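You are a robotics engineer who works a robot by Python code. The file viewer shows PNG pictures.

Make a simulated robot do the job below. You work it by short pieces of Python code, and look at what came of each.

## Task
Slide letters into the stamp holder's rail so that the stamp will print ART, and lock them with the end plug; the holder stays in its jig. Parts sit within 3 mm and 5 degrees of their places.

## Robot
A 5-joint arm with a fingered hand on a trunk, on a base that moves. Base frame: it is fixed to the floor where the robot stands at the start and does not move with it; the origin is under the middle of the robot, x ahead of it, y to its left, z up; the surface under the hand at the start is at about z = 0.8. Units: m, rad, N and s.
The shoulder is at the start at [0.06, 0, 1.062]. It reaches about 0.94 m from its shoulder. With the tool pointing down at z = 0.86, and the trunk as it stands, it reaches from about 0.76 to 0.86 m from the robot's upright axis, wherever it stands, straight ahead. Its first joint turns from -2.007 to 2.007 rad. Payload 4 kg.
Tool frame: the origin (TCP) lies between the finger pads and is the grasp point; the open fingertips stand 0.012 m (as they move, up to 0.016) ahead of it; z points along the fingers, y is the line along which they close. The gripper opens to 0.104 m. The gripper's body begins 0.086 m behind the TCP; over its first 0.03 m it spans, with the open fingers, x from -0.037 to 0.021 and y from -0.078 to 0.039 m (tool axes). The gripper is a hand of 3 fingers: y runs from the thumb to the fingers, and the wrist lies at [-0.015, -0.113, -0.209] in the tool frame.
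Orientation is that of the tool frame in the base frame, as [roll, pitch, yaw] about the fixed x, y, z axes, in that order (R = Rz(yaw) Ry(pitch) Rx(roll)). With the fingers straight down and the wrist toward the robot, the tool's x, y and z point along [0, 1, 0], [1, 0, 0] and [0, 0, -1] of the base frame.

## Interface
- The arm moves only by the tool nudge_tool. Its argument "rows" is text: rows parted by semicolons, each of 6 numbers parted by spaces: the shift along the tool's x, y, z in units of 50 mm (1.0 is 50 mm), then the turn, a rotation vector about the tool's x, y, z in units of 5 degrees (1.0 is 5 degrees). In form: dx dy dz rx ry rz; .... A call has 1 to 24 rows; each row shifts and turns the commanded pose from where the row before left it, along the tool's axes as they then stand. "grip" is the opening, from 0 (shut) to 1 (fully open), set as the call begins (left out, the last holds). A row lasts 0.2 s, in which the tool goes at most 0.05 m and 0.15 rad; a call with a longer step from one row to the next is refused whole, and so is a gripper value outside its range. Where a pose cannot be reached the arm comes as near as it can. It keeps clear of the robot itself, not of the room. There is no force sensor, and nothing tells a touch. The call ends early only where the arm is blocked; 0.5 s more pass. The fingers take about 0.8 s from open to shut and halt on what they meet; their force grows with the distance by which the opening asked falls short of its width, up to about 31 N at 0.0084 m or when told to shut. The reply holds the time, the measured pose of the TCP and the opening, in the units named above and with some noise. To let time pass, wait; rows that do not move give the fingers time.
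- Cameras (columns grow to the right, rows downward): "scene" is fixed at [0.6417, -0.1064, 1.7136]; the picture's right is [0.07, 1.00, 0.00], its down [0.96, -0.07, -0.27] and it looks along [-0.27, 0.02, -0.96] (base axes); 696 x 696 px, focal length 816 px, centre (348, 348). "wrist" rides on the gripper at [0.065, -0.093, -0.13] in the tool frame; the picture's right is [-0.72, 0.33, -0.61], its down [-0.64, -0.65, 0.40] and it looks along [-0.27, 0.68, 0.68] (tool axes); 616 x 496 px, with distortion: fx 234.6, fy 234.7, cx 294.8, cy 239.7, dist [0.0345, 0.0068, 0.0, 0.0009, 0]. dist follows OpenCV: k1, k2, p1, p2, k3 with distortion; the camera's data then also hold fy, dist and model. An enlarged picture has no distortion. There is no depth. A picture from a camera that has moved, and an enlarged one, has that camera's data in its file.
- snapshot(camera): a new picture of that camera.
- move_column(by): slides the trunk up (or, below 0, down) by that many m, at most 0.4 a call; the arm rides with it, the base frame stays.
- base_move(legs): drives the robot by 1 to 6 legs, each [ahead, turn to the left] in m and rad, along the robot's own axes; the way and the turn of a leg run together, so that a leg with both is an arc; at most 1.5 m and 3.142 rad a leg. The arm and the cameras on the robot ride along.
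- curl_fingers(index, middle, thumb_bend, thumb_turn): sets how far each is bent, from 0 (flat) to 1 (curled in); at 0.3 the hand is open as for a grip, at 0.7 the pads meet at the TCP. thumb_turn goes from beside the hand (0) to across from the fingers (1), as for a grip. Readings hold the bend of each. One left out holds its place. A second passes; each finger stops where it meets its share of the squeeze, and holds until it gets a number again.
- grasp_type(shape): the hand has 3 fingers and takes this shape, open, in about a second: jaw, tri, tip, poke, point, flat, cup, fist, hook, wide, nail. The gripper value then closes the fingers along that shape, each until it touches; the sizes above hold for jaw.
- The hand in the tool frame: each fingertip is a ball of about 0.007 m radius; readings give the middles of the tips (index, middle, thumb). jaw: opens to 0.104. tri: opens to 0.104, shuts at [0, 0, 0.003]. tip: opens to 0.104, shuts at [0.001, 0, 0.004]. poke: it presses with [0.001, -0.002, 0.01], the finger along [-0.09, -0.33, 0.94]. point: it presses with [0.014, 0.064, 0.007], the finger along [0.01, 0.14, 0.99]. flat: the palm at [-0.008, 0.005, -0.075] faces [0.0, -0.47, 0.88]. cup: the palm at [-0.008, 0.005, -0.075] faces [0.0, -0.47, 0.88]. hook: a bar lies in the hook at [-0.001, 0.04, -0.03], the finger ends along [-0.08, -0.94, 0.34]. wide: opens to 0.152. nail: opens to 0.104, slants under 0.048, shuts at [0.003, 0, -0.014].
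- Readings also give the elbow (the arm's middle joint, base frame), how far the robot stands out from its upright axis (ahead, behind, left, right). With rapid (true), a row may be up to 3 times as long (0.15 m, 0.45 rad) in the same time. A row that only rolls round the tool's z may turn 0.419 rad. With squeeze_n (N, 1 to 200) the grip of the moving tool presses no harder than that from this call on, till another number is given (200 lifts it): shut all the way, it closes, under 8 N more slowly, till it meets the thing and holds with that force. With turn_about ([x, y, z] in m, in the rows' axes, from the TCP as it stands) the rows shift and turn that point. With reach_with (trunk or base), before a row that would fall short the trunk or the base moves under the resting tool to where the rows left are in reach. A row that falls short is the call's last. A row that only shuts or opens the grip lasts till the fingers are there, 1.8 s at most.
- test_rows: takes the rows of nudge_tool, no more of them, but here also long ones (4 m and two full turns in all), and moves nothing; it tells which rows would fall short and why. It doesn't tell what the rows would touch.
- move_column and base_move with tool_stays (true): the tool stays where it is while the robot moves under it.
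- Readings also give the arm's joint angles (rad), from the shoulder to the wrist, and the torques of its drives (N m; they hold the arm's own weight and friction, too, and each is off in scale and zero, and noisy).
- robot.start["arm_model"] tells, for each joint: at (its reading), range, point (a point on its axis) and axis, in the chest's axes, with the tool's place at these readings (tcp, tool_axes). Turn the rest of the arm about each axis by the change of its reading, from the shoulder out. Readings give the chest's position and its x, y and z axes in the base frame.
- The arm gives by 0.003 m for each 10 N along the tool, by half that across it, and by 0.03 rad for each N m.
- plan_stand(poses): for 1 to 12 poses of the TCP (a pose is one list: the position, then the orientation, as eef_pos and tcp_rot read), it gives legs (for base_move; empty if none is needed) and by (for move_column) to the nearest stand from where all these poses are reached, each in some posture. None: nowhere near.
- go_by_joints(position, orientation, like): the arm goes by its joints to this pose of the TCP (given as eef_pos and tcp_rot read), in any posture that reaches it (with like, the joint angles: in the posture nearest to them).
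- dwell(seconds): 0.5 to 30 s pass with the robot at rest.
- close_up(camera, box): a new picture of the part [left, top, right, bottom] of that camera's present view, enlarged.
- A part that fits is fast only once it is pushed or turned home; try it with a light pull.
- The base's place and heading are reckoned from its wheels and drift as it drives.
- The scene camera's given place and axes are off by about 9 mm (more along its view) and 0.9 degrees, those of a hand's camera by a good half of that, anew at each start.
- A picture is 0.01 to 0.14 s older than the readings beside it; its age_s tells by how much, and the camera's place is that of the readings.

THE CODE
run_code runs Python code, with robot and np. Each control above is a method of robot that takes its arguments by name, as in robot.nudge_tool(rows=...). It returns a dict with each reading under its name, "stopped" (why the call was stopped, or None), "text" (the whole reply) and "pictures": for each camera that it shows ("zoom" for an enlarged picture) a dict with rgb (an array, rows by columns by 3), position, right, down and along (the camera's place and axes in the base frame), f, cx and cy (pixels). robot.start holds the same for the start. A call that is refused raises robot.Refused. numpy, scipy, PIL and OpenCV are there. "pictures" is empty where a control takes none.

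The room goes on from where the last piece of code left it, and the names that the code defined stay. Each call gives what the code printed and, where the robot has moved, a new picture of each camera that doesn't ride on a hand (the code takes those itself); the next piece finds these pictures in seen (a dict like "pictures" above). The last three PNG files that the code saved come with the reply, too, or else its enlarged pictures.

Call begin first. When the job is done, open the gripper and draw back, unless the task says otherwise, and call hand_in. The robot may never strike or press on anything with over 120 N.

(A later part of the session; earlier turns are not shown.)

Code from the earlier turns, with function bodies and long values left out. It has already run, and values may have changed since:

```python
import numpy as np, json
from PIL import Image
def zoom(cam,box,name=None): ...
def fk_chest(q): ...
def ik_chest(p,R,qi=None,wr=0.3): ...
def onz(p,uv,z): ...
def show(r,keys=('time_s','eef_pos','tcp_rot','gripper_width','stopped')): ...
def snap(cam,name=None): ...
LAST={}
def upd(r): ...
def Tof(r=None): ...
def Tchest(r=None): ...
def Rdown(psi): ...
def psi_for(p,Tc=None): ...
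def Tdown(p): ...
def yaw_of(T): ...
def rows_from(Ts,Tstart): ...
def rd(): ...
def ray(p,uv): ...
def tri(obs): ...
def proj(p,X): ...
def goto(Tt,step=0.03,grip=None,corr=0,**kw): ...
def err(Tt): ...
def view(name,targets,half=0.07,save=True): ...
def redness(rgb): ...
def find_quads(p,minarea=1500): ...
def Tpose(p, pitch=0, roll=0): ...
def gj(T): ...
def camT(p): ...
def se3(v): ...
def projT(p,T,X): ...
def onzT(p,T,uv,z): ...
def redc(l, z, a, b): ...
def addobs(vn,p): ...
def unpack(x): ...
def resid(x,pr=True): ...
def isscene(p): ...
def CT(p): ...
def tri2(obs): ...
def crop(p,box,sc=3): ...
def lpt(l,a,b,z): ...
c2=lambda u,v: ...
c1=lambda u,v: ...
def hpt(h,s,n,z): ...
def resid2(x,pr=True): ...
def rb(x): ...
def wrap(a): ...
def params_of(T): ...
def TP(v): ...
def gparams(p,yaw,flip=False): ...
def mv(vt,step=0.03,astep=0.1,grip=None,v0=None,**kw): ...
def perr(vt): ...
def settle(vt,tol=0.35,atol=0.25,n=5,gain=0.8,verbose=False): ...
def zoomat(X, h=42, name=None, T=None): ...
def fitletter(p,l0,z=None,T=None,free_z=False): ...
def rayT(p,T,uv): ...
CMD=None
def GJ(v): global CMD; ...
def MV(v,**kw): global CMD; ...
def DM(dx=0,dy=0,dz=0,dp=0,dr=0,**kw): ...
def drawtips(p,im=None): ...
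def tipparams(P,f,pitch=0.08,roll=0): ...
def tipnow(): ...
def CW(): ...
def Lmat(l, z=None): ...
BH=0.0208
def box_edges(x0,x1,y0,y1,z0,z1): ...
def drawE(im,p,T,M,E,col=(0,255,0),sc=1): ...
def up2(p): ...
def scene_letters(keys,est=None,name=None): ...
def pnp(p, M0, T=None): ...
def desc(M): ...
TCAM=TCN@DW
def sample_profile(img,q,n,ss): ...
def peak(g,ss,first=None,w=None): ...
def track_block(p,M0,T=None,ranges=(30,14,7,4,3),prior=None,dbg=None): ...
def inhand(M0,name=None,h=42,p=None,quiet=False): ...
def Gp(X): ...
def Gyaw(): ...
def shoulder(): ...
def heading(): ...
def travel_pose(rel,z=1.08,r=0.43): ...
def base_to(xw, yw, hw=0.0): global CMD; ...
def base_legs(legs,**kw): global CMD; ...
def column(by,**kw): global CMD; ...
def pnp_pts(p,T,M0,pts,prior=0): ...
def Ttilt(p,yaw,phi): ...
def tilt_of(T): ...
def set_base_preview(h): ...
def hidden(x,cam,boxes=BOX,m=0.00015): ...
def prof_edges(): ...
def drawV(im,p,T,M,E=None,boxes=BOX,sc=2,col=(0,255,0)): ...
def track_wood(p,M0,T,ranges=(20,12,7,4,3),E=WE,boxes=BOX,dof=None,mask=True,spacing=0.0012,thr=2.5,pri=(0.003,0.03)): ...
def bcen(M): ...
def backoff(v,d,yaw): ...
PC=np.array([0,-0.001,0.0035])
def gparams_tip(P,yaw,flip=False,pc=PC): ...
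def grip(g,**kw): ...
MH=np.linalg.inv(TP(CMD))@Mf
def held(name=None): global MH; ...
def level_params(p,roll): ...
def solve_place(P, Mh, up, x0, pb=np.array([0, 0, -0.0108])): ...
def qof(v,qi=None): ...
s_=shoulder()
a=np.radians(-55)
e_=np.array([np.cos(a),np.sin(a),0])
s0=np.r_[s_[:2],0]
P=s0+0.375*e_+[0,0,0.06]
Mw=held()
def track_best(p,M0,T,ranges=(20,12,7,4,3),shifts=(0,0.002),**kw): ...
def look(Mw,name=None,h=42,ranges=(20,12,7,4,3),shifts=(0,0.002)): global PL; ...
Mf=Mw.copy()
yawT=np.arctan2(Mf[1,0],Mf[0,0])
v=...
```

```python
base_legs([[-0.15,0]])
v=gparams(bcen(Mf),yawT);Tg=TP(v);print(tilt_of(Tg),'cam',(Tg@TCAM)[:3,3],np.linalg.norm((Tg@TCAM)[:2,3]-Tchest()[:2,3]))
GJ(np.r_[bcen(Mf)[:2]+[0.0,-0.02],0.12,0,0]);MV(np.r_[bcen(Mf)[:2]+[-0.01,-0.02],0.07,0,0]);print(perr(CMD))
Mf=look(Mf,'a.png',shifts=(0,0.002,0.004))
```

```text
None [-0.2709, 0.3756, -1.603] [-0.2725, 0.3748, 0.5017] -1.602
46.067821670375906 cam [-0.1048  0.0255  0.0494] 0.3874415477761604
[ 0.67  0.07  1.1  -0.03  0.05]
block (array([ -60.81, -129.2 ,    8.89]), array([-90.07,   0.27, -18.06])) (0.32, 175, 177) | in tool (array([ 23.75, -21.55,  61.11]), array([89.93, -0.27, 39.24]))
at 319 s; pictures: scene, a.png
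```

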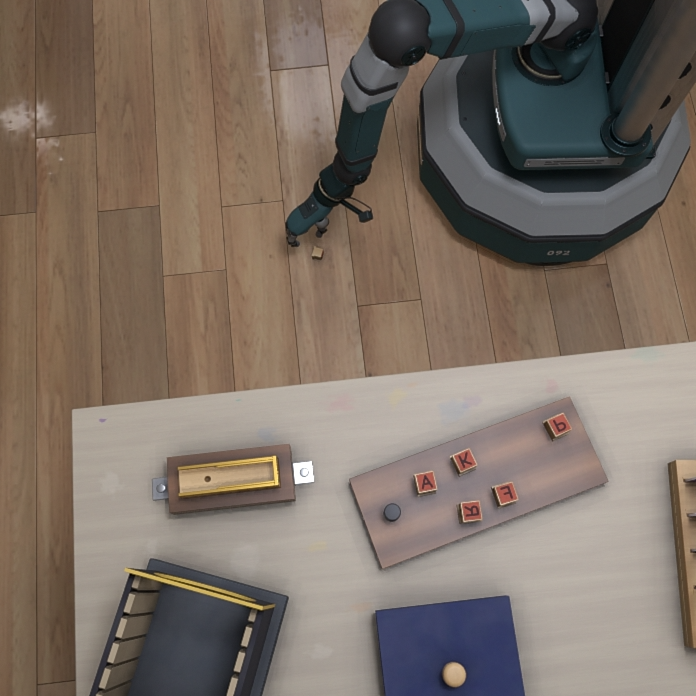

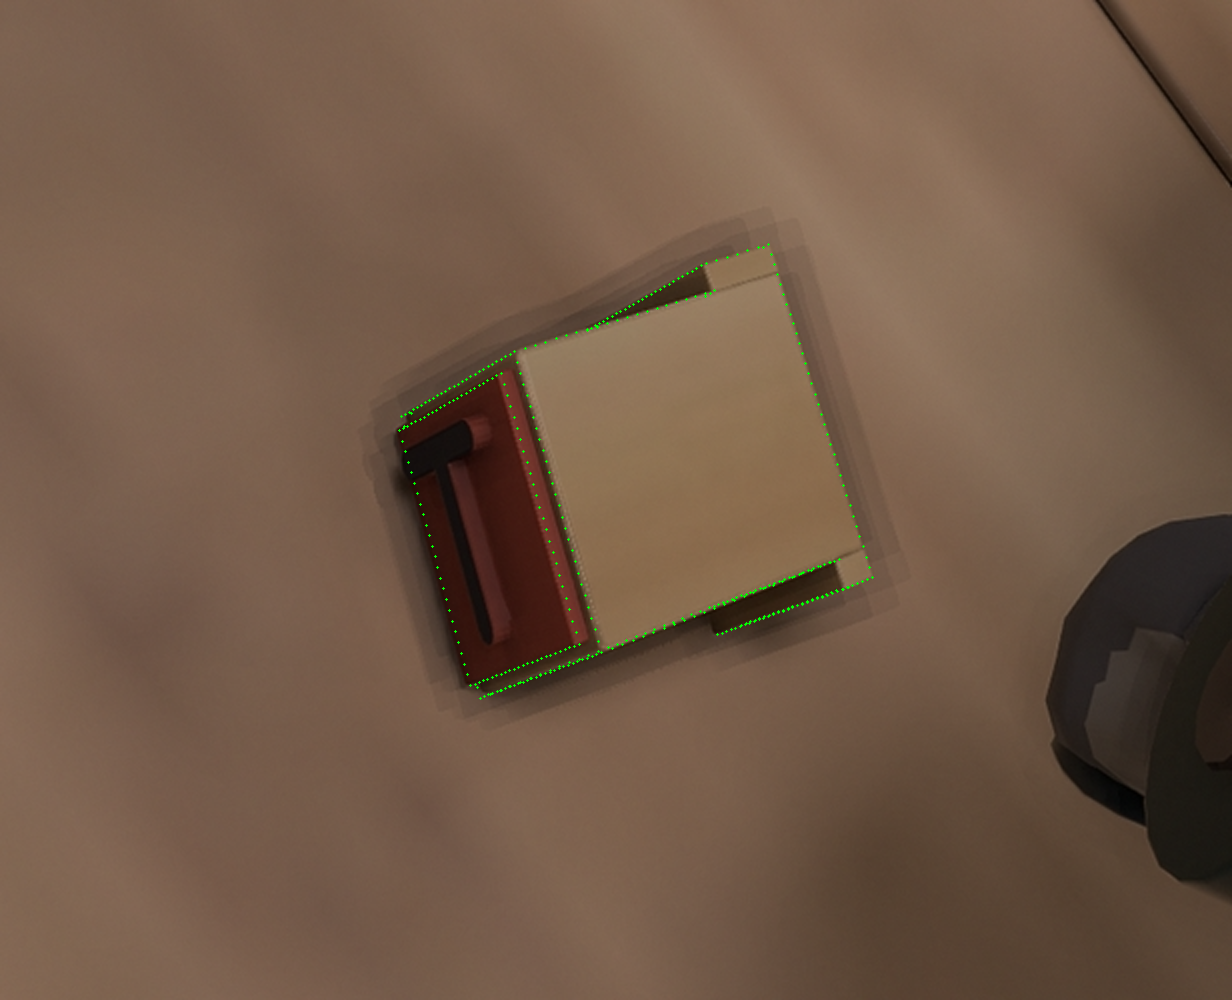

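```python
yawT=np.arctan2(Mf[1,0],Mf[0,0])
def pinchpt(M): return (M@[0,-0.0012,-0.0085,1])[:3]
Tg=TP(gparams_tip(pinchpt(Mf),yawT));zt=Tg[:3,2]
MV(gparams_tip(pinchpt(Mf)-zt*0.04+[0,0,0.02],yawT),astep=0.08);MV(gparams_tip(pinchpt(Mf)-zt*0.03,yawT),step=0.01);print(perr(CMD))
Mf=look(Mf);yawT=np.arctan2(Mf[1,0],Mf[0,0])
MV(gparams_tip(pinchpt(Mf),yawT),step=0.006);print(perr(CMD),tilt_of(TP(CMD)))
Mf=look(Mf,'a.png')
grip(0.0,squeeze_n=5)
Mf=look(Mf);MH=np.linalg.inv(TP(CMD))@Mf
DM(dz=0.01,step=0.003);held('b.png');
```

```text
[ 0.19  0.48 -1.25  0.06  0.36]
block (array([ -61.8 , -124.99,   12.99]), array([-90.39,  -1.54, -12.99])) (0.48, 97, 116) | in tool (array([ 5.16, -3.26, 22.99]), array([132.86,   4.6 ,  87.37]))
[-0.69 -0.31 -1.41  0.05 -0.09] 57.78707433563204
block (array([ -59.02, -131.17,   11.02]), array([-88.86,   0.83, -19.44])) (0.48, 155, 165) | in tool (array([4.38, 3.13, 2.6 ]), array([148.83,  -5.9 ,  92.75]))
grip 0.0141 [[0.001, 0.0128, 0.0038], [-0.0081, -0.0047, -0.0548], [0.0004, -0.0165, 0.0031]] [0.64, 0.98, 0.63, 1.0]
block (array([ -61.16, -132.93,   10.85]), array([-89.99,   1.17, -19.71])) (0.34, 102, 114) | in tool (array([3.34, 1.45, 4.55]), array([147.72,  -6.31,  92.6 ]))
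block (array([ -61.35, -132.78,   20.82]), array([-89.06,   1.43, -19.88])) (0.31, 104, 113) | in tool (array([3.43, 1.22, 4.48]), array([148.67,  -6.59,  92.47]))
   w 0.0148 [0.001, 0.0128, 0.0038] [0.0004, -0.0165, 0.0031]
at 329 s; pictures: scene, a.png, b.png
```

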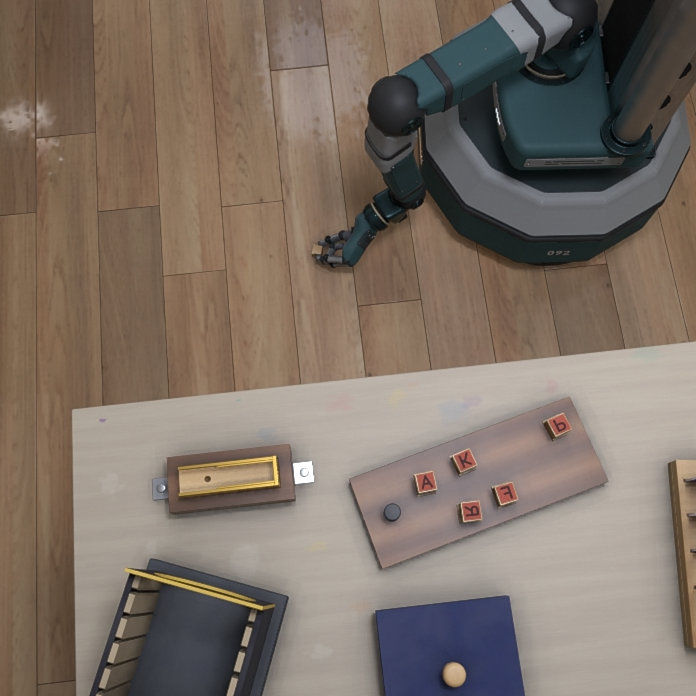

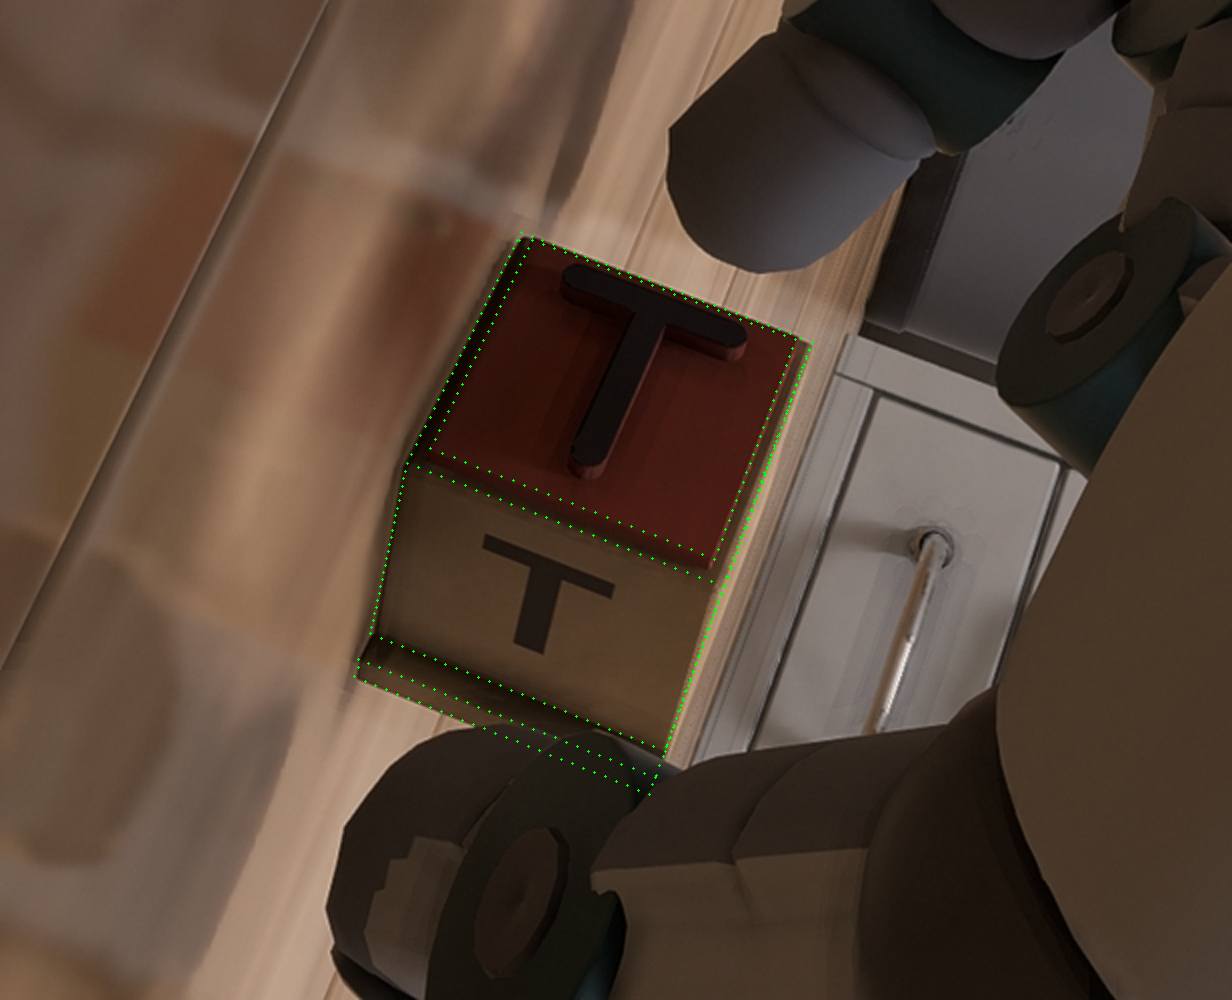

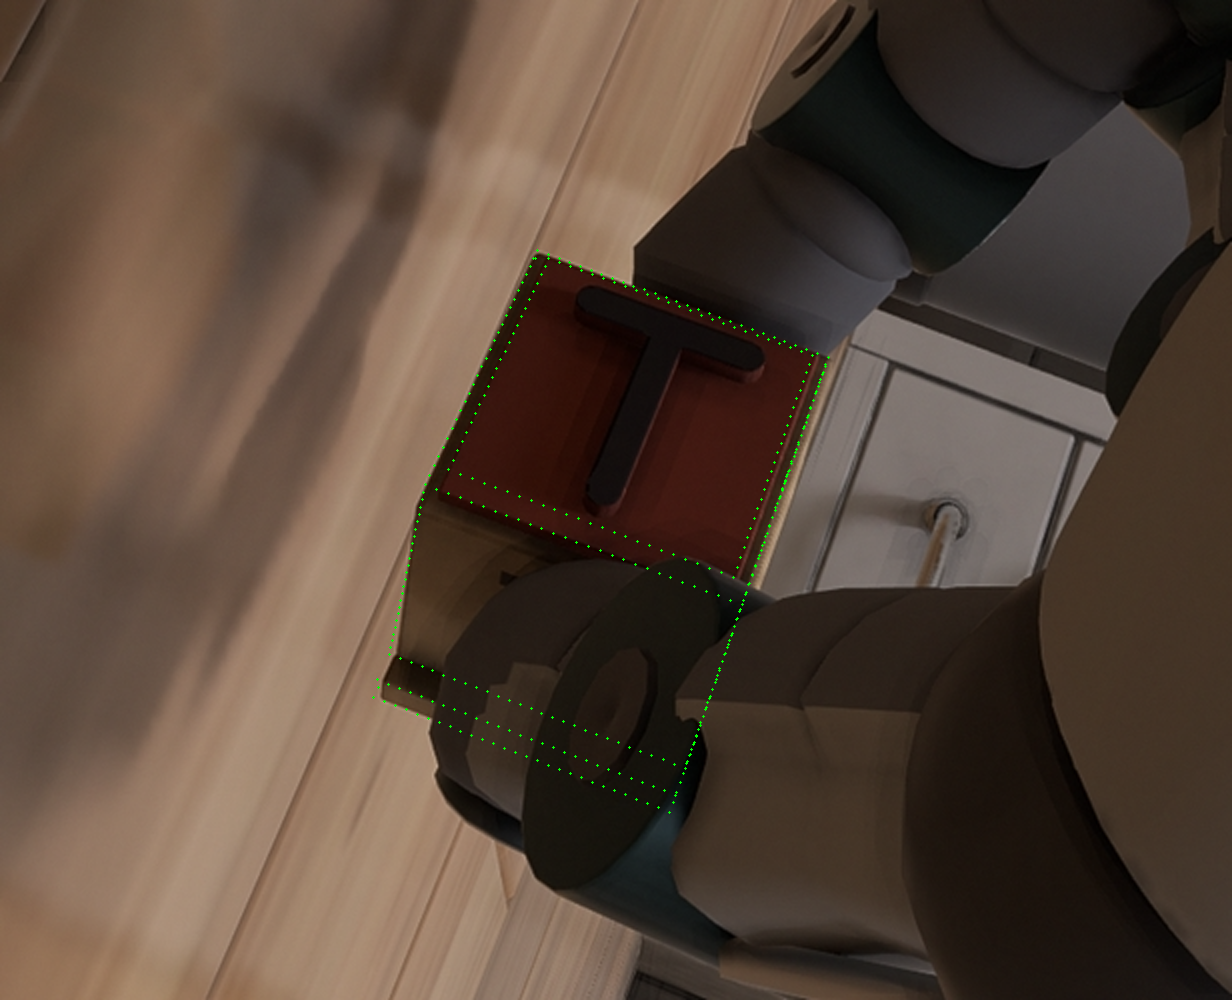

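```python
f=track_block(PL,MH);f=track_block(PL,f[0]);print(desc(f[0]),f[1:]);MH=f[0]
print('pinch in block',(np.linalg.inv(MH)@np.r_[PC,1])[:3]*1000)
p_=CMD[:3].copy();p_[2]=0.032
MV(np.r_[p_,CMD[3:]],step=0.005)
vu=solve_place(p_-[0,0,0.008],MH,np.array([0,0,1.]),[-0.1,0.7]);print(vu,tilt_of(TP(vu)))
for ro in np.linspace(CMD[4],vu[4],8)[1:]: MV(level_params(p_,ro),astep=0.1)
def held(name=None,quiet=False):
    global MH,PL
    PL=zoomat((MH@[0,0,-0.008,1])[:3],T=np.eye(4));im=up2(PL);f=track_block(PL,MH,ranges=(14,7,4))
    if f: f=track_block(PL,f[0],ranges=(7,4,3),dbg=im)
    if f: MH=f[0]
    if name: drawV(im,PL,TCAM,MH);Image.fromarray(im).save(name)
    Mw=TP(CMD)@MH
    if not quiet: print('held',desc(MH),f and (round(f[1],2),f[2]),'world',desc(Mw),'w',LAST['gripper_width'])
    return Mw
Mw=held('a.png')
```

```text
(array([ 5.51, -2.43, -0.06]), array([147.79,  -1.83,  90.04])) (0.14553457543027337, 91)
pinch in block [ 1.5493 -2.787  -5.9038]
[-0.0672 -0.1319  0.0319 -0.2057  0.7875] -32.223870197515744
held (array([ 5.59, -2.  ,  0.78]), array([147.38,  -0.91,  91.09])) (0.12, 99) world (array([ -56.6 , -129.82,   34.23]), array([  -1.47,    1.34, -103.57])) w 0.0138
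at 338 s; pictures: scene, a.png
```

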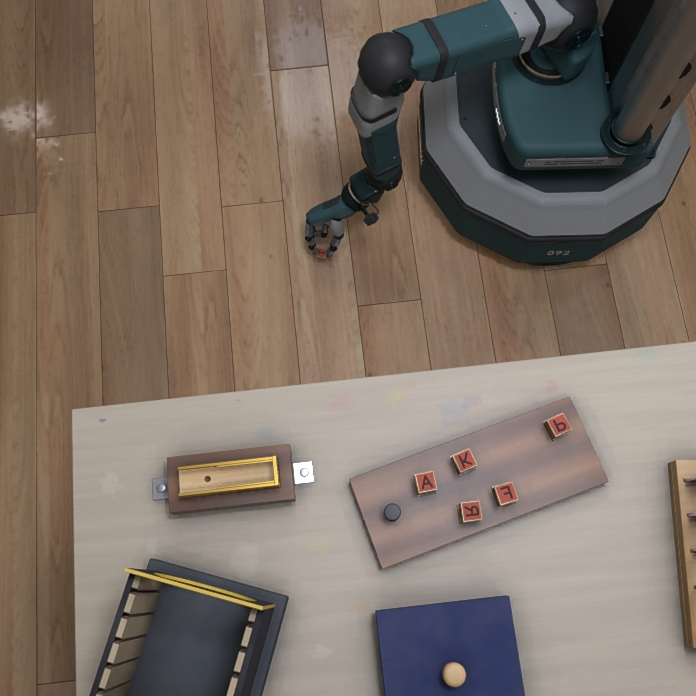

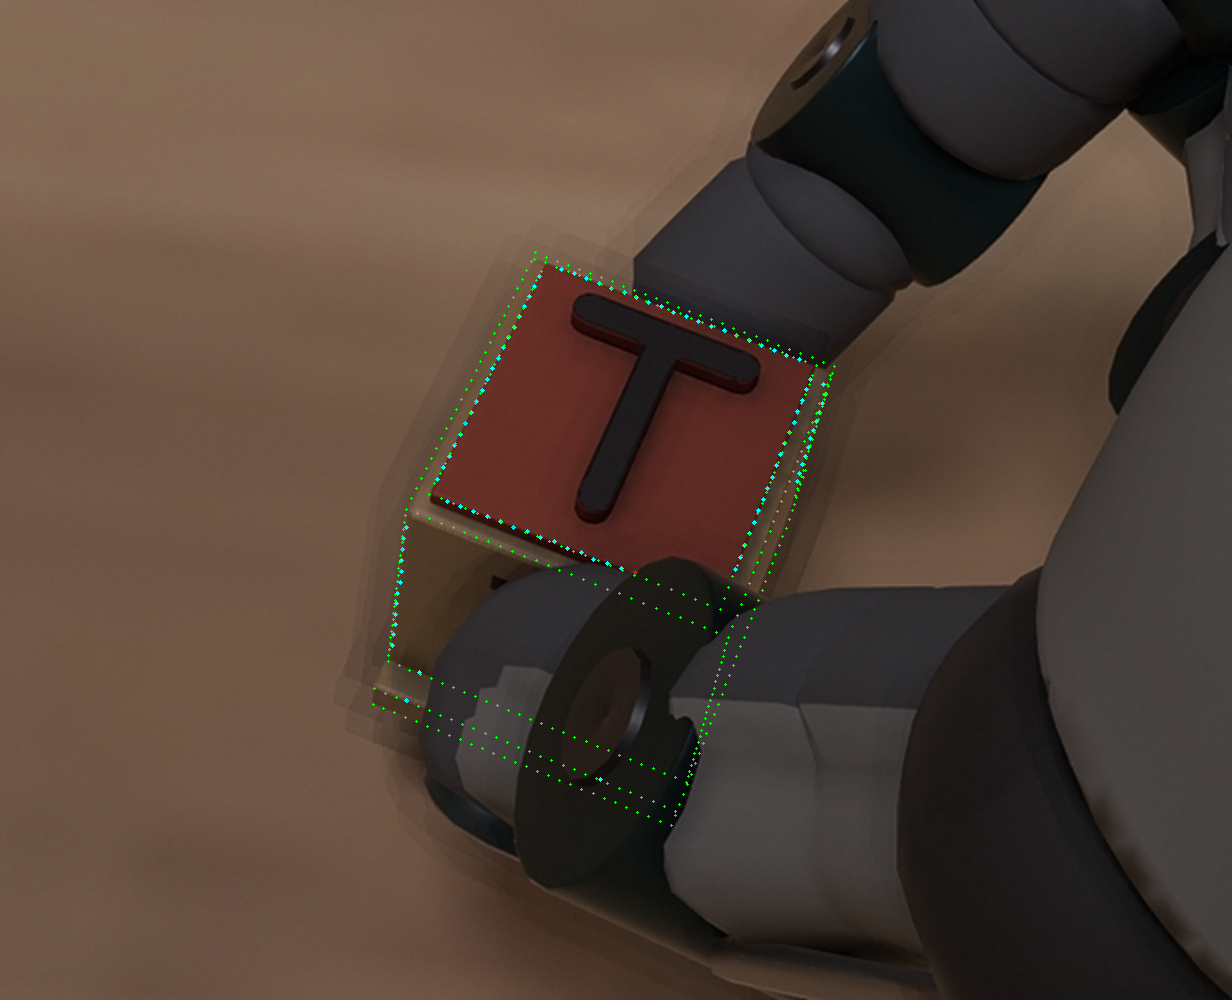

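```python
BASEPT=np.array([0,0,-BH])
P=(Mw@np.r_[BASEPT,1])[:3];P[2]=0.0005
v=solve_place(P,MH,np.array([0,0,1.]),CMD[3:],pb=BASEPT);MV(v,step=0.003);print(perr(CMD));Mw=held()
grip(0.24);grip(0.36)
def lookup(Mw,name=None,h=42,ranges=(30,14,7,4,3)):
    global PL
    Tc=TP(CMD);PL=zoomat((Mw@[0,0,-0.008,1])[:3],T=Tc,h=h);T=Tc@TCAM
    f0=pnp(PL,Mw,T);M=f0[0] if f0 and f0[1]<0.5 else Mw
    im=up2(PL);f=track_block(PL,M,T,ranges=ranges if M is Mw else (4,3));f=f and track_block(PL,f[0],T,ranges=(7,4,3),dbg=im)
    if name:
        if f: drawV(im,PL,T,f[0])
        Image.fromarray(im).save(name)
    print('block',f and (desc(f[0]),round(f[1],2),f[2],'in tool',desc(np.linalg.inv(Tc)@f[0])),'pnp' if M is not Mw else '')
    return f and f[0]
Mf=lookup(Mw,'a.png')
v=CMD.copy();v[:3]-=TP(CMD)[:3,2]*0.04;MV(v,step=0.01);DM(dz=0.04,step=0.02)
MV(np.r_[CMD[:2],0.2,0,0]);print(CMD)
```

```text
[-0.73  1.82  0.61 -0.01 -0.2 ]
held (array([ 5.76, -1.99,  0.7 ]), array([147.29,  -0.99,  91.42])) (0.11, 100) world (array([ -56.91, -129.26,   21.46]), array([  -0.08,    0.25, -104.21])) w 0.0138
grip 0.0263 [[0.0004, 0.0197, 0.0046], [-0.0087, -0.0044, -0.0483], [-0.0004, -0.0205, 0.003]] [0.6, 0.93, 0.61, 1.0]
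grip 0.0364 [[0.0, 0.0261, 0.0043], [-0.009, -0.003, -0.0471], [0.0002, -0.0263, 0.0029]] [0.55, 0.93, 0.57, 1.0]
block ((array([ -56.88, -129.2 ,   21.51]), array([   0.  ,    0.1 , -104.11])), 0.13, 121, 'in tool', (array([ 5.8 , -2.05,  0.66]), array([147.38,  -0.93,  91.25]))) pnp
[-0.0832 -0.1242  0.2     0.      0.    ]
at 348 s; pictures: scene, a.png
```

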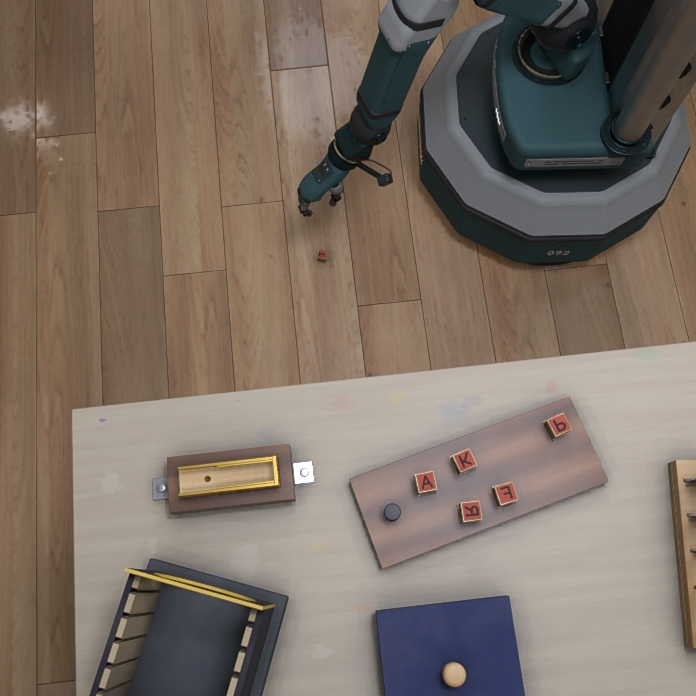

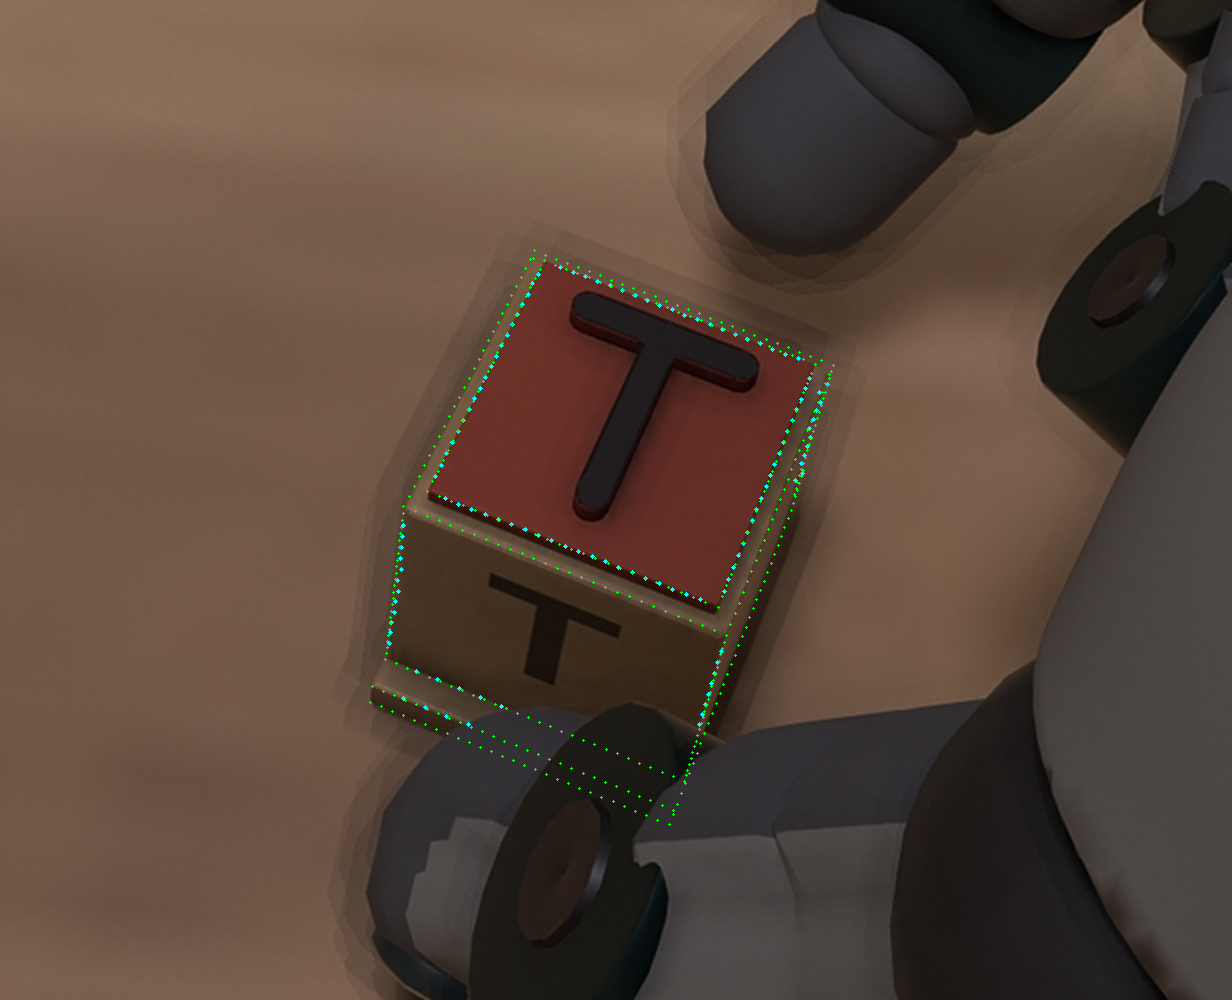

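```python
def armrel(rel,z,r=0.47):
    v=travel_pose(rel,z,r);a0=wrap(np.arctan2(*(CMD[:2]-shoulder()[:2])[::-1])-heading());r0=np.linalg.norm(CMD[:2]-shoulder()[:2]);v0=CMD.copy()
    n=max(1,int(np.ceil(abs(rel-a0)/0.06)),int(np.ceil(abs(z-v0[2])/0.025)),int(np.ceil(abs(r-r0)/0.025)));V=[]
    for s__ in np.linspace(0,1,n+1)[1:]:
        V.append(np.r_[travel_pose(a0+(rel-a0)*s__,v0[2]+(z-v0[2])*s__,r0+(r-r0)*s__)[:3],v0[3:]])
    return PATH(V)
def PATH(V,**kw):
    global CMD
    Ts=[TP(CMD)]+[TP(v) for v in V]
    for i in range(0,len(V),24):
        r=upd(robot.nudge_tool(rows=rows_from(Ts[i+1:i+25],Ts[i]),**kw))
        if r['stopped']: print('STOPPED',r['stopped']);break
    CMD=np.array(V[-1],float);return r
armrel(-0.4,0.2)
c=Tchest()[:2,3];tgt=np.array([-0.01,0.36]);d=tgt-c
base_legs([[0,wrap(np.arctan2(d[1],d[0])-heading())]])
armrel(-1.55,0.2)
base_legs([[np.linalg.norm(d),0]])
yawT=np.arctan2(Mf[1,0],Mf[0,0]);print(np.degrees(psi_for(Mf[:3,3])),np.degrees(yawT))
GJ(np.r_[Mf[:2,3]+[-0.01,0.02],0.15,0,0]);MV(np.r_[CMD[:2],0.07,0,0]);print(perr(CMD),LAST['joint angles'])
p=zoomat(Mf[:3,3],T=TP(CMD));l=fitletter(p,np.r_[Mf[:2,3],yawT],z=0.021,T=CW());print(l);Image.fromarray(p['rgb']).save('a.png')
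```

```text
None [-0.2759, 0.3747, -0.041] [-0.2726, 0.3746, 0.5017] -0.043
None [-0.0169, 0.3645, -0.039] [-0.0168, 0.3657, 0.5007] -0.036
-103.19817041936615 -104.11079121277314
[-0.32 -2.7   1.3   0.26  0.17] [1.792, 1.066, 0.0, 2.012, 0.0, -0.581, 0.002]
(array([-0.0607, -0.1267, -1.8193]), np.float64(0.16602799646400943))
at 365 s; pictures: scene, a.png
```

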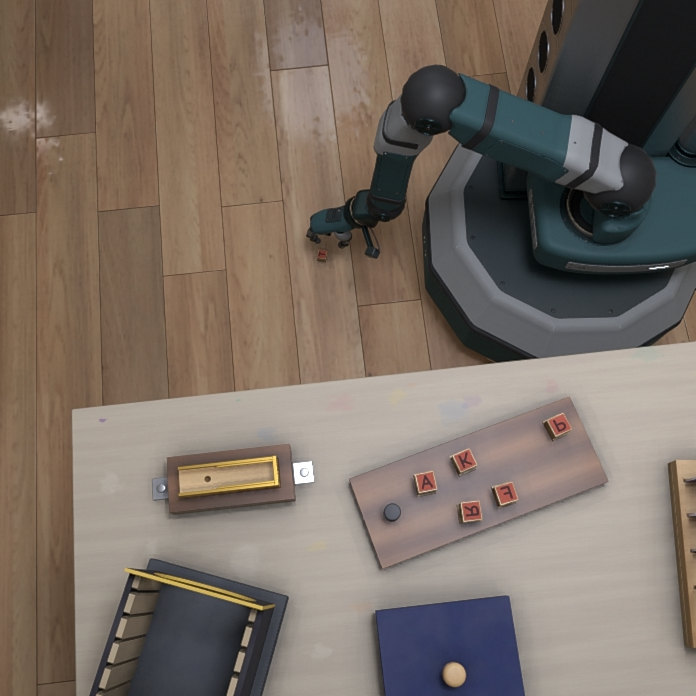

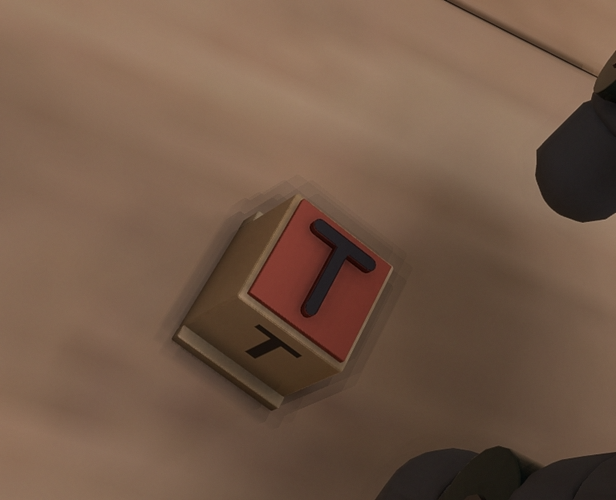

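```python
def pick(Mw,face=0.0,depth=0.0085,flip=False,open_=0.36,sq=5,names=(None,None),lift=0.012):
    # Mw: block pose; face: angle between the glyph's top and the closing line (thumb to finger)
    global MH
    def goal(M,dz): return gparams_tip((M@[0,0,-depth,1])[:3]*[1,1,0]+[0,0,M[2,3]-depth+dz],np.arctan2(M[1,0],M[0,0])+face,flip)
    MV(goal(Mw,0.035),grip=open_,step=0.015);MV(goal(Mw,0.02),step=0.008)
    M=lookup(Mw);assert M is not None and np.linalg.norm(M[:3,3]-Mw[:3,3])<0.007 and M[2,2]>0.999,'bad fit'
    M=Lmat(np.r_[M[:2,3],np.arctan2(M[1,0],M[0,0])],M[2,3]);MV(goal(M,0.02));MV(goal(M,0.0),step=0.005);print('tilt',round(tilt_of(TP(CMD)),1),perr(CMD))
    M2=lookup(M,names[0]);MH=np.linalg.inv(TP(CMD))@M2;pb=(np.linalg.inv(MH)@np.r_[PC,1])[:3];print('pinch in block',np.round(pb*1000,1))
    assert np.abs(pb-[0,0,-depth]).max()<0.003,'off centre'
    grip(0.0,squeeze_n=sq);held();DM(dz=lift,step=0.003);return held(names[1])
Mf=Lmat(l[0],0.021)
Mw=pick(Mf,names=('a.png','b.png'),lift=0.015)
```

```text
block ((array([ -60.45, -127.44,   21.3 ]), array([  -1.24,   -0.13, -104.73])), 0.25, 112, 'in tool', (array([ 0.32, -0.37, 14.7 ]), array([178.36,   0.14,  90.49]))) 
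tilt -0.8 [-0.65  0.1   1.3   0.15 -0.25]
block ((array([ -59.31, -129.62,   21.03]), array([  -1.15,   -0.33, -104.87])), 0.33, 128, 'in tool', (array([ 1.77,  0.81, -4.7 ]), array([178.07,   0.33,  90.13]))) 
pinch in block [-1.9 -1.5 -8.2]
grip 0.0155 [[0.0005, 0.0176, 0.0039], [-0.0085, -0.003, -0.0557], [-0.0001, -0.0138, 0.0036]] [0.61, 0.99, 0.66, 1.0]
held (array([ 1.67,  2.8 , -4.44]), array([178.04,  -1.62,  87.99])) (0.39, 86) world (array([ -59.9 , -131.51,   20.77]), array([  -1.19,    1.59, -102.7 ])) w 0.0155
held (array([ 2.04,  2.43, -4.96]), array([177.71,  -2.19,  88.52])) (0.33, 98) world (array([ -59.46, -131.25,   36.29]), array([  -1.51,    2.17, -103.23])) w 0.0155
at 372 s; pictures: scene, a.png, b.png
```

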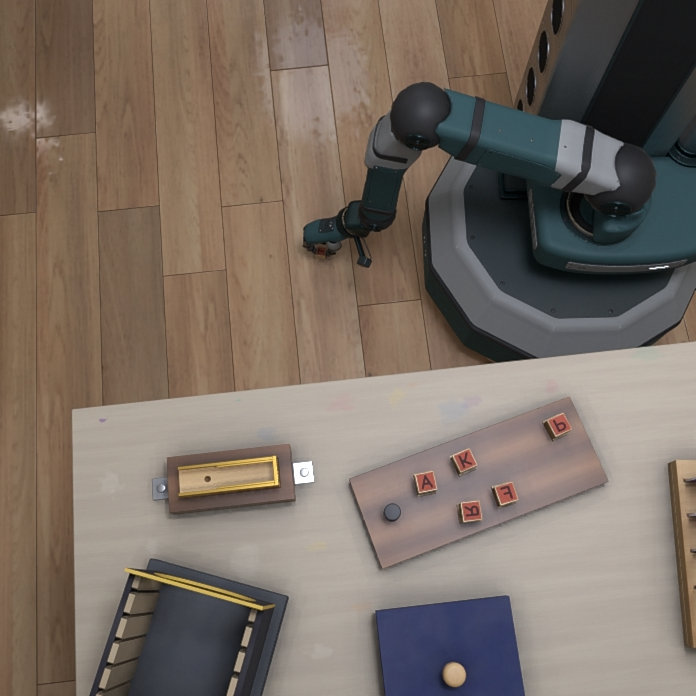

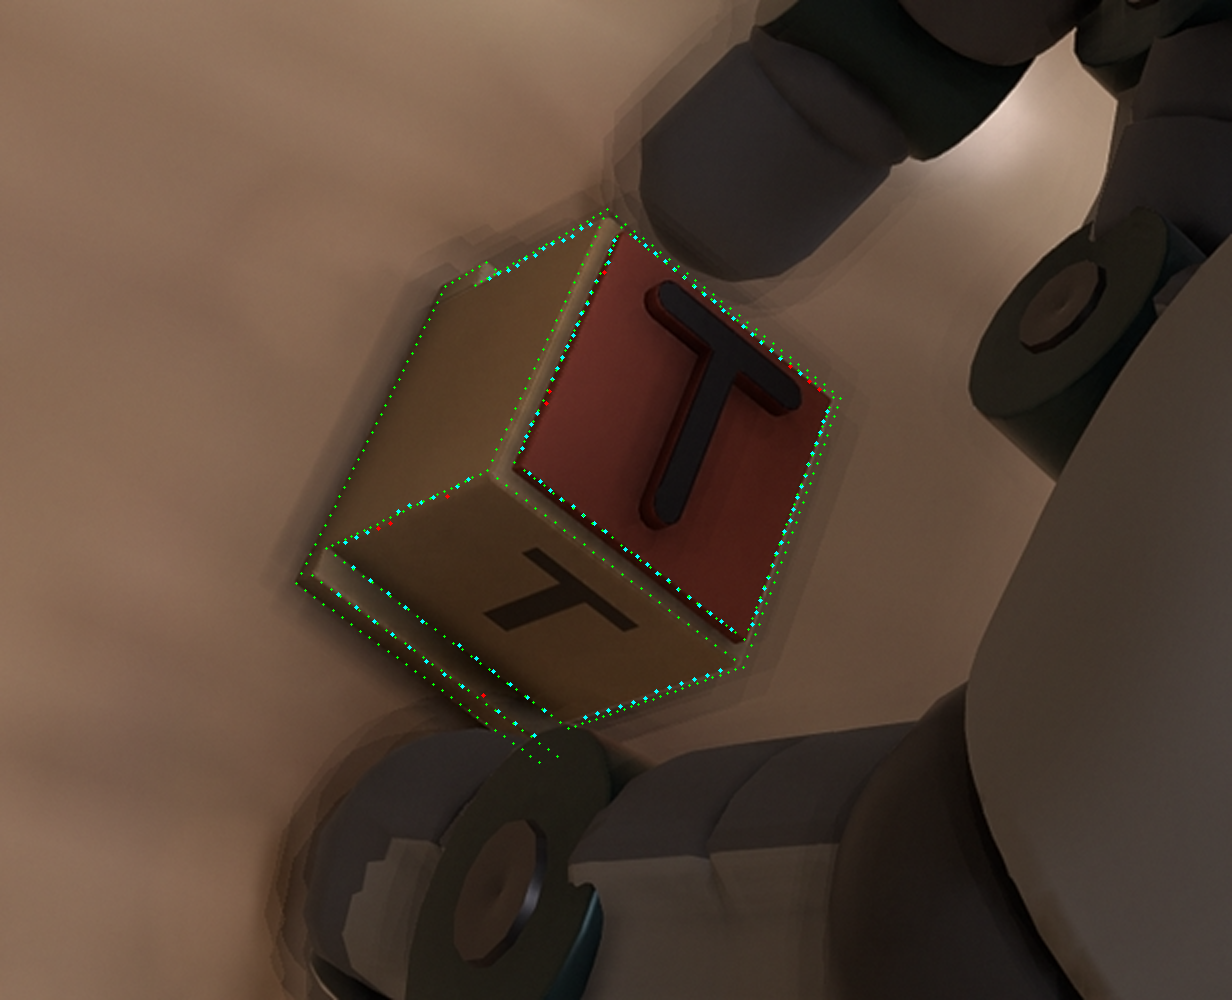

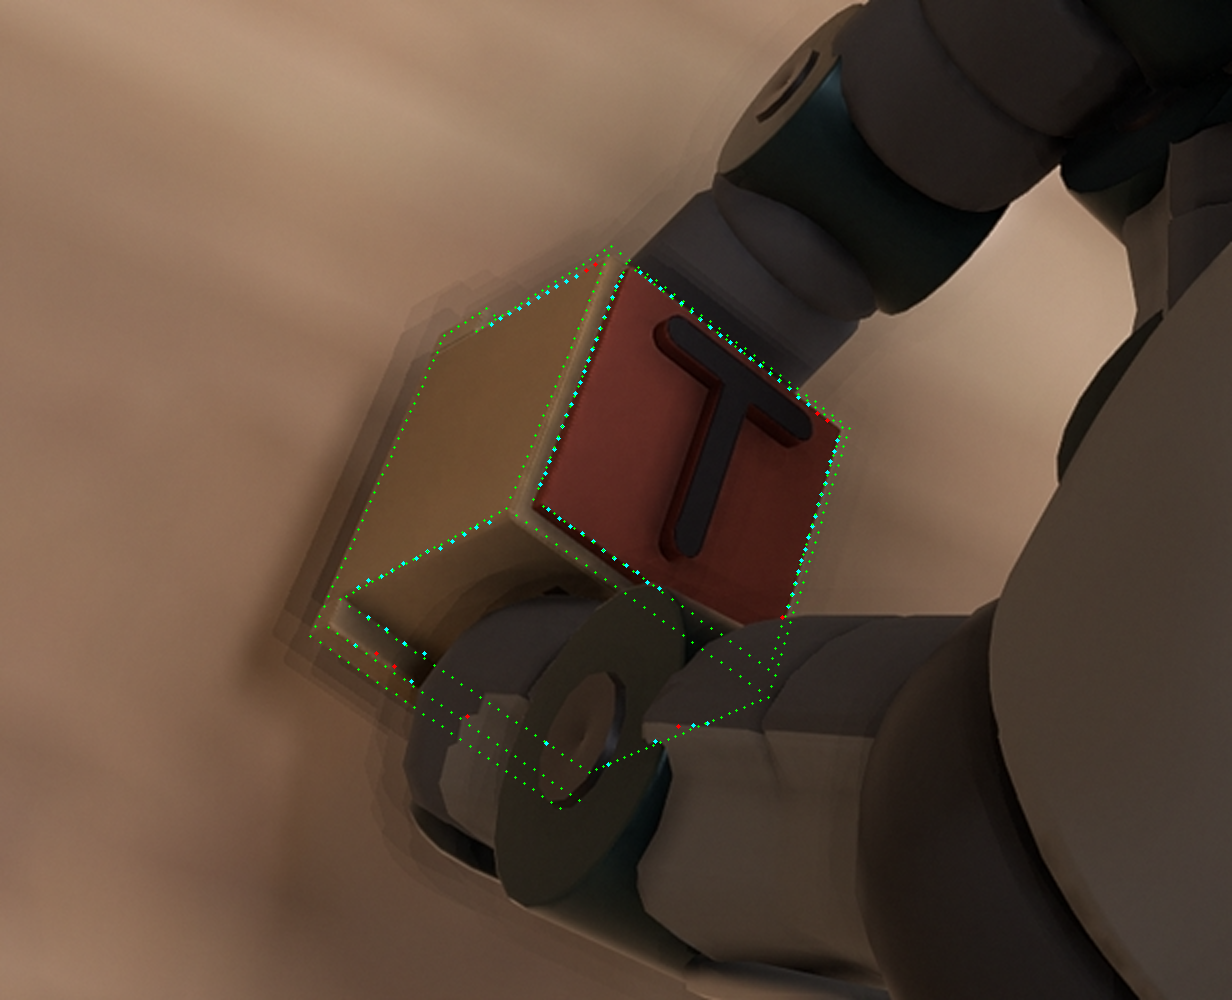

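```python
armrel(-1.75,CMD[2],0.5)
c=Tchest()[:2,3];tgt=np.array([0.0,-0.294]);d=tgt-c
base_legs([[0,wrap(np.arctan2(d[1],d[0])-heading())]]);held()
base_legs([[np.linalg.norm(d),0]]);held()
armrel(-1.3,CMD[2],0.48)
base_legs([[0,wrap(0-heading())]]);held('a.png');print(CMD,LAST['fingertips'],LAST['elbow']);snap('wrist','b.png');
```

```text
None [-0.0201, 0.3654, -1.544] [-0.0171, 0.3656, 0.5007] -1.546
held (array([ 2.29,  3.17, -4.63]), array([178.13,  -2.65,  90.18])) (0.29, 90) world (array([-513.22,  380.97,   35.96]), array([ -1.09,   2.65, 168.17])) w 0.0162
None [0.0009, -0.2807, -1.538] [0.0002, -0.2792, 0.5017] -1.538
held (array([ 1.86,  2.24, -4.5 ]), array([177.23,  -0.35,  86.87])) (0.25, 89) world (array([-495.03, -267.51,   36.83]), array([ -2.  ,   0.31, 171.9 ])) w 0.0154
None [-0.0036, -0.2745, -0.014] [-0.0004, -0.279, 0.5019] -0.016
held (array([ 2.21,  2.08, -5.34]), array([177.99,   1.26,  89.9 ])) (0.26, 86) world (array([ 183.25, -745.79,   37.68]), array([ -1.24,  -1.26, -78.21])) w 0.0154
[ 0.1807 -0.7442  0.0323 -0.0001  0.0224] [[0.0, 0.0172, 0.0045], [-0.0084, -0.0018, -0.0574], [-0.0007, -0.0129, 0.0037]] [0.1312, -0.6024, 0.5958]
at 386 s; pictures: scene, a.png, b.png
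```

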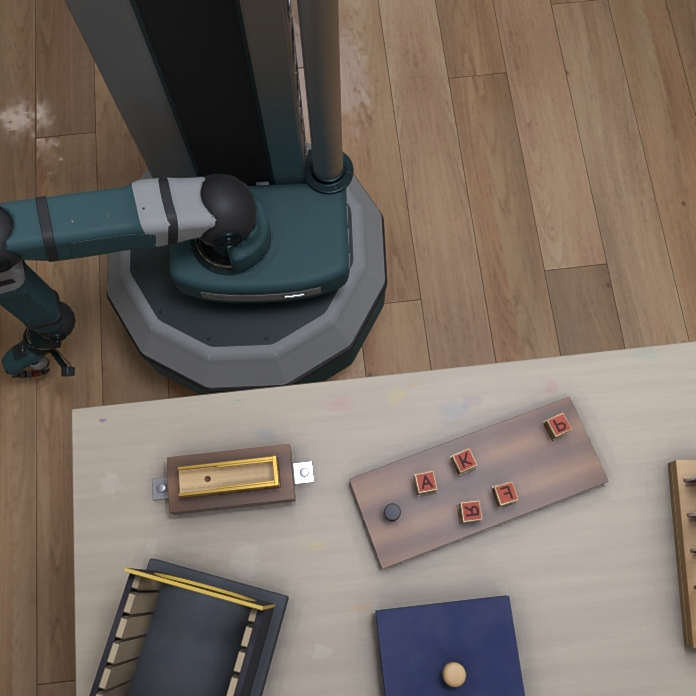

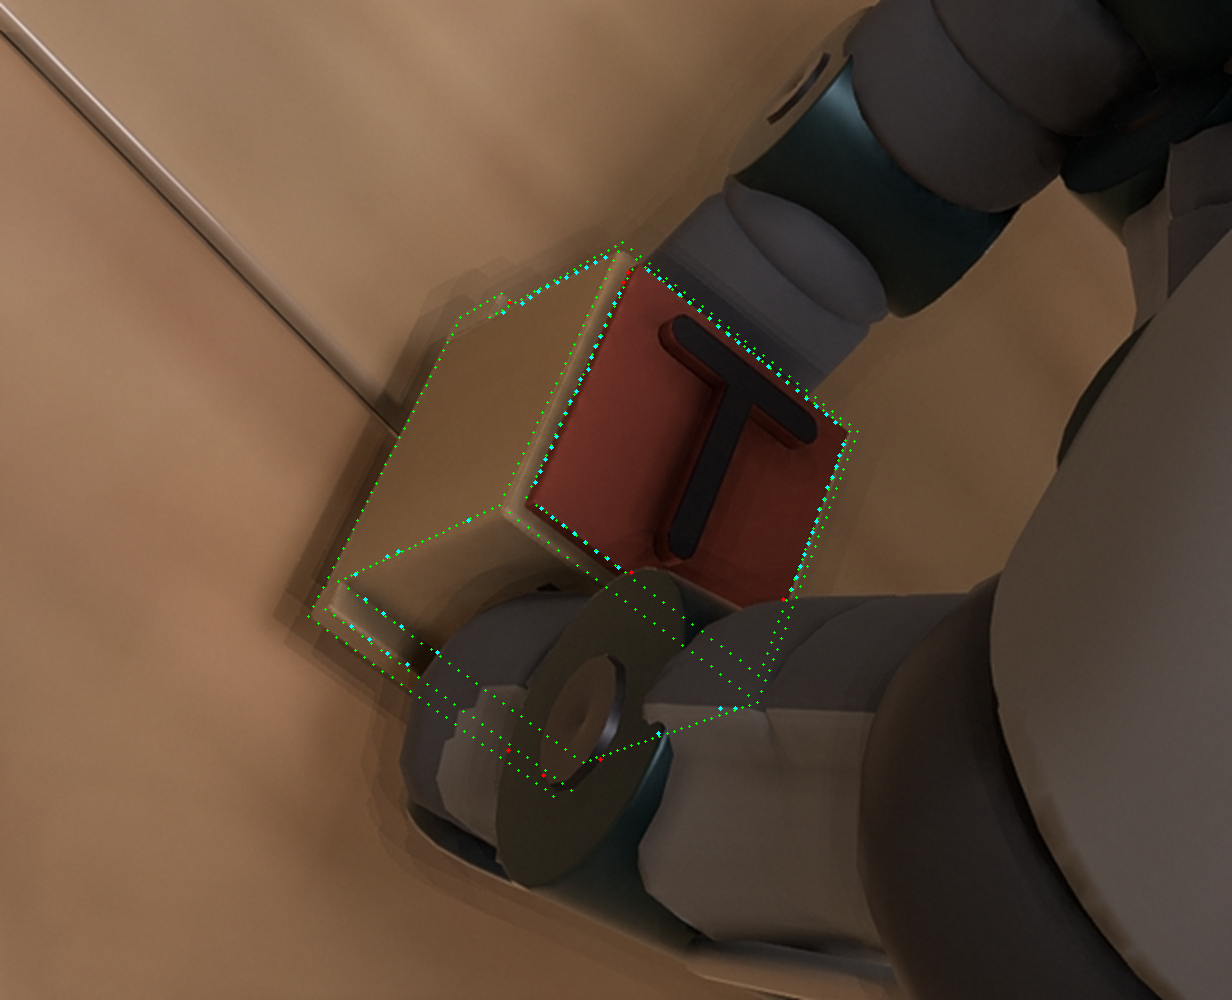

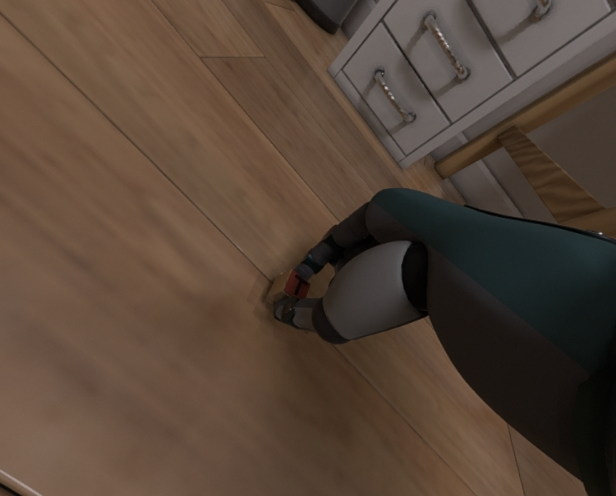

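```python
armrel(-1.15,0.2,0.47);held()
column(0.28);column(0.28);held();print(CMD,perr(CMD))
armrel(-1.15,0.89,0.44);held()
armrel(-0.1,0.89,0.44);held('a.png');print(CMD,perr(CMD));snap('wrist','b.png');
```

```text
held (array([ 1.73,  2.73, -4.57]), array([178.45,   1.55,  89.89])) (0.22, 83) world (array([ 247.02, -714.06,  204.59]), array([ -0.77,  -1.56, -69.71])) w 0.0154
column None [0.0012, -0.2777, 0.7807]
column None [-0.0005, -0.2793, 1.0591]
held (array([ 1.77,  2.73, -4.53]), array([178.01,   1.73,  90.05])) (0.2, 91) world (array([ 247.06, -714.05,  761.75]), array([ -1.22,  -1.73, -69.84])) w 0.0154
[ 0.2445 -0.7121  0.7572 -0.0001  0.0224] [-0.82  4.67  1.6   0.15  0.26]
held (array([ 0.56,  4.85, -2.54]), array([173.83, -11.07,  94.51])) (0.3, 69) world (array([ 234.73, -689.19,  892.55]), array([ -5.38,  11.13, -74.28])) w 0.0181
held (array([ 1.73,  3.64, -3.26]), array([175.12, -11.82,  95.78])) (0.24, 68) world (array([ 500.39, -330.69,  893.28]), array([ -4.09,  11.9 , -15.42])) w 0.016
[ 0.4965 -0.3317  0.89   -0.0001  0.0224] [-0.41  3.73  6.6   0.26  0.57]
at 402 s; pictures: scene, a.png, b.png
```

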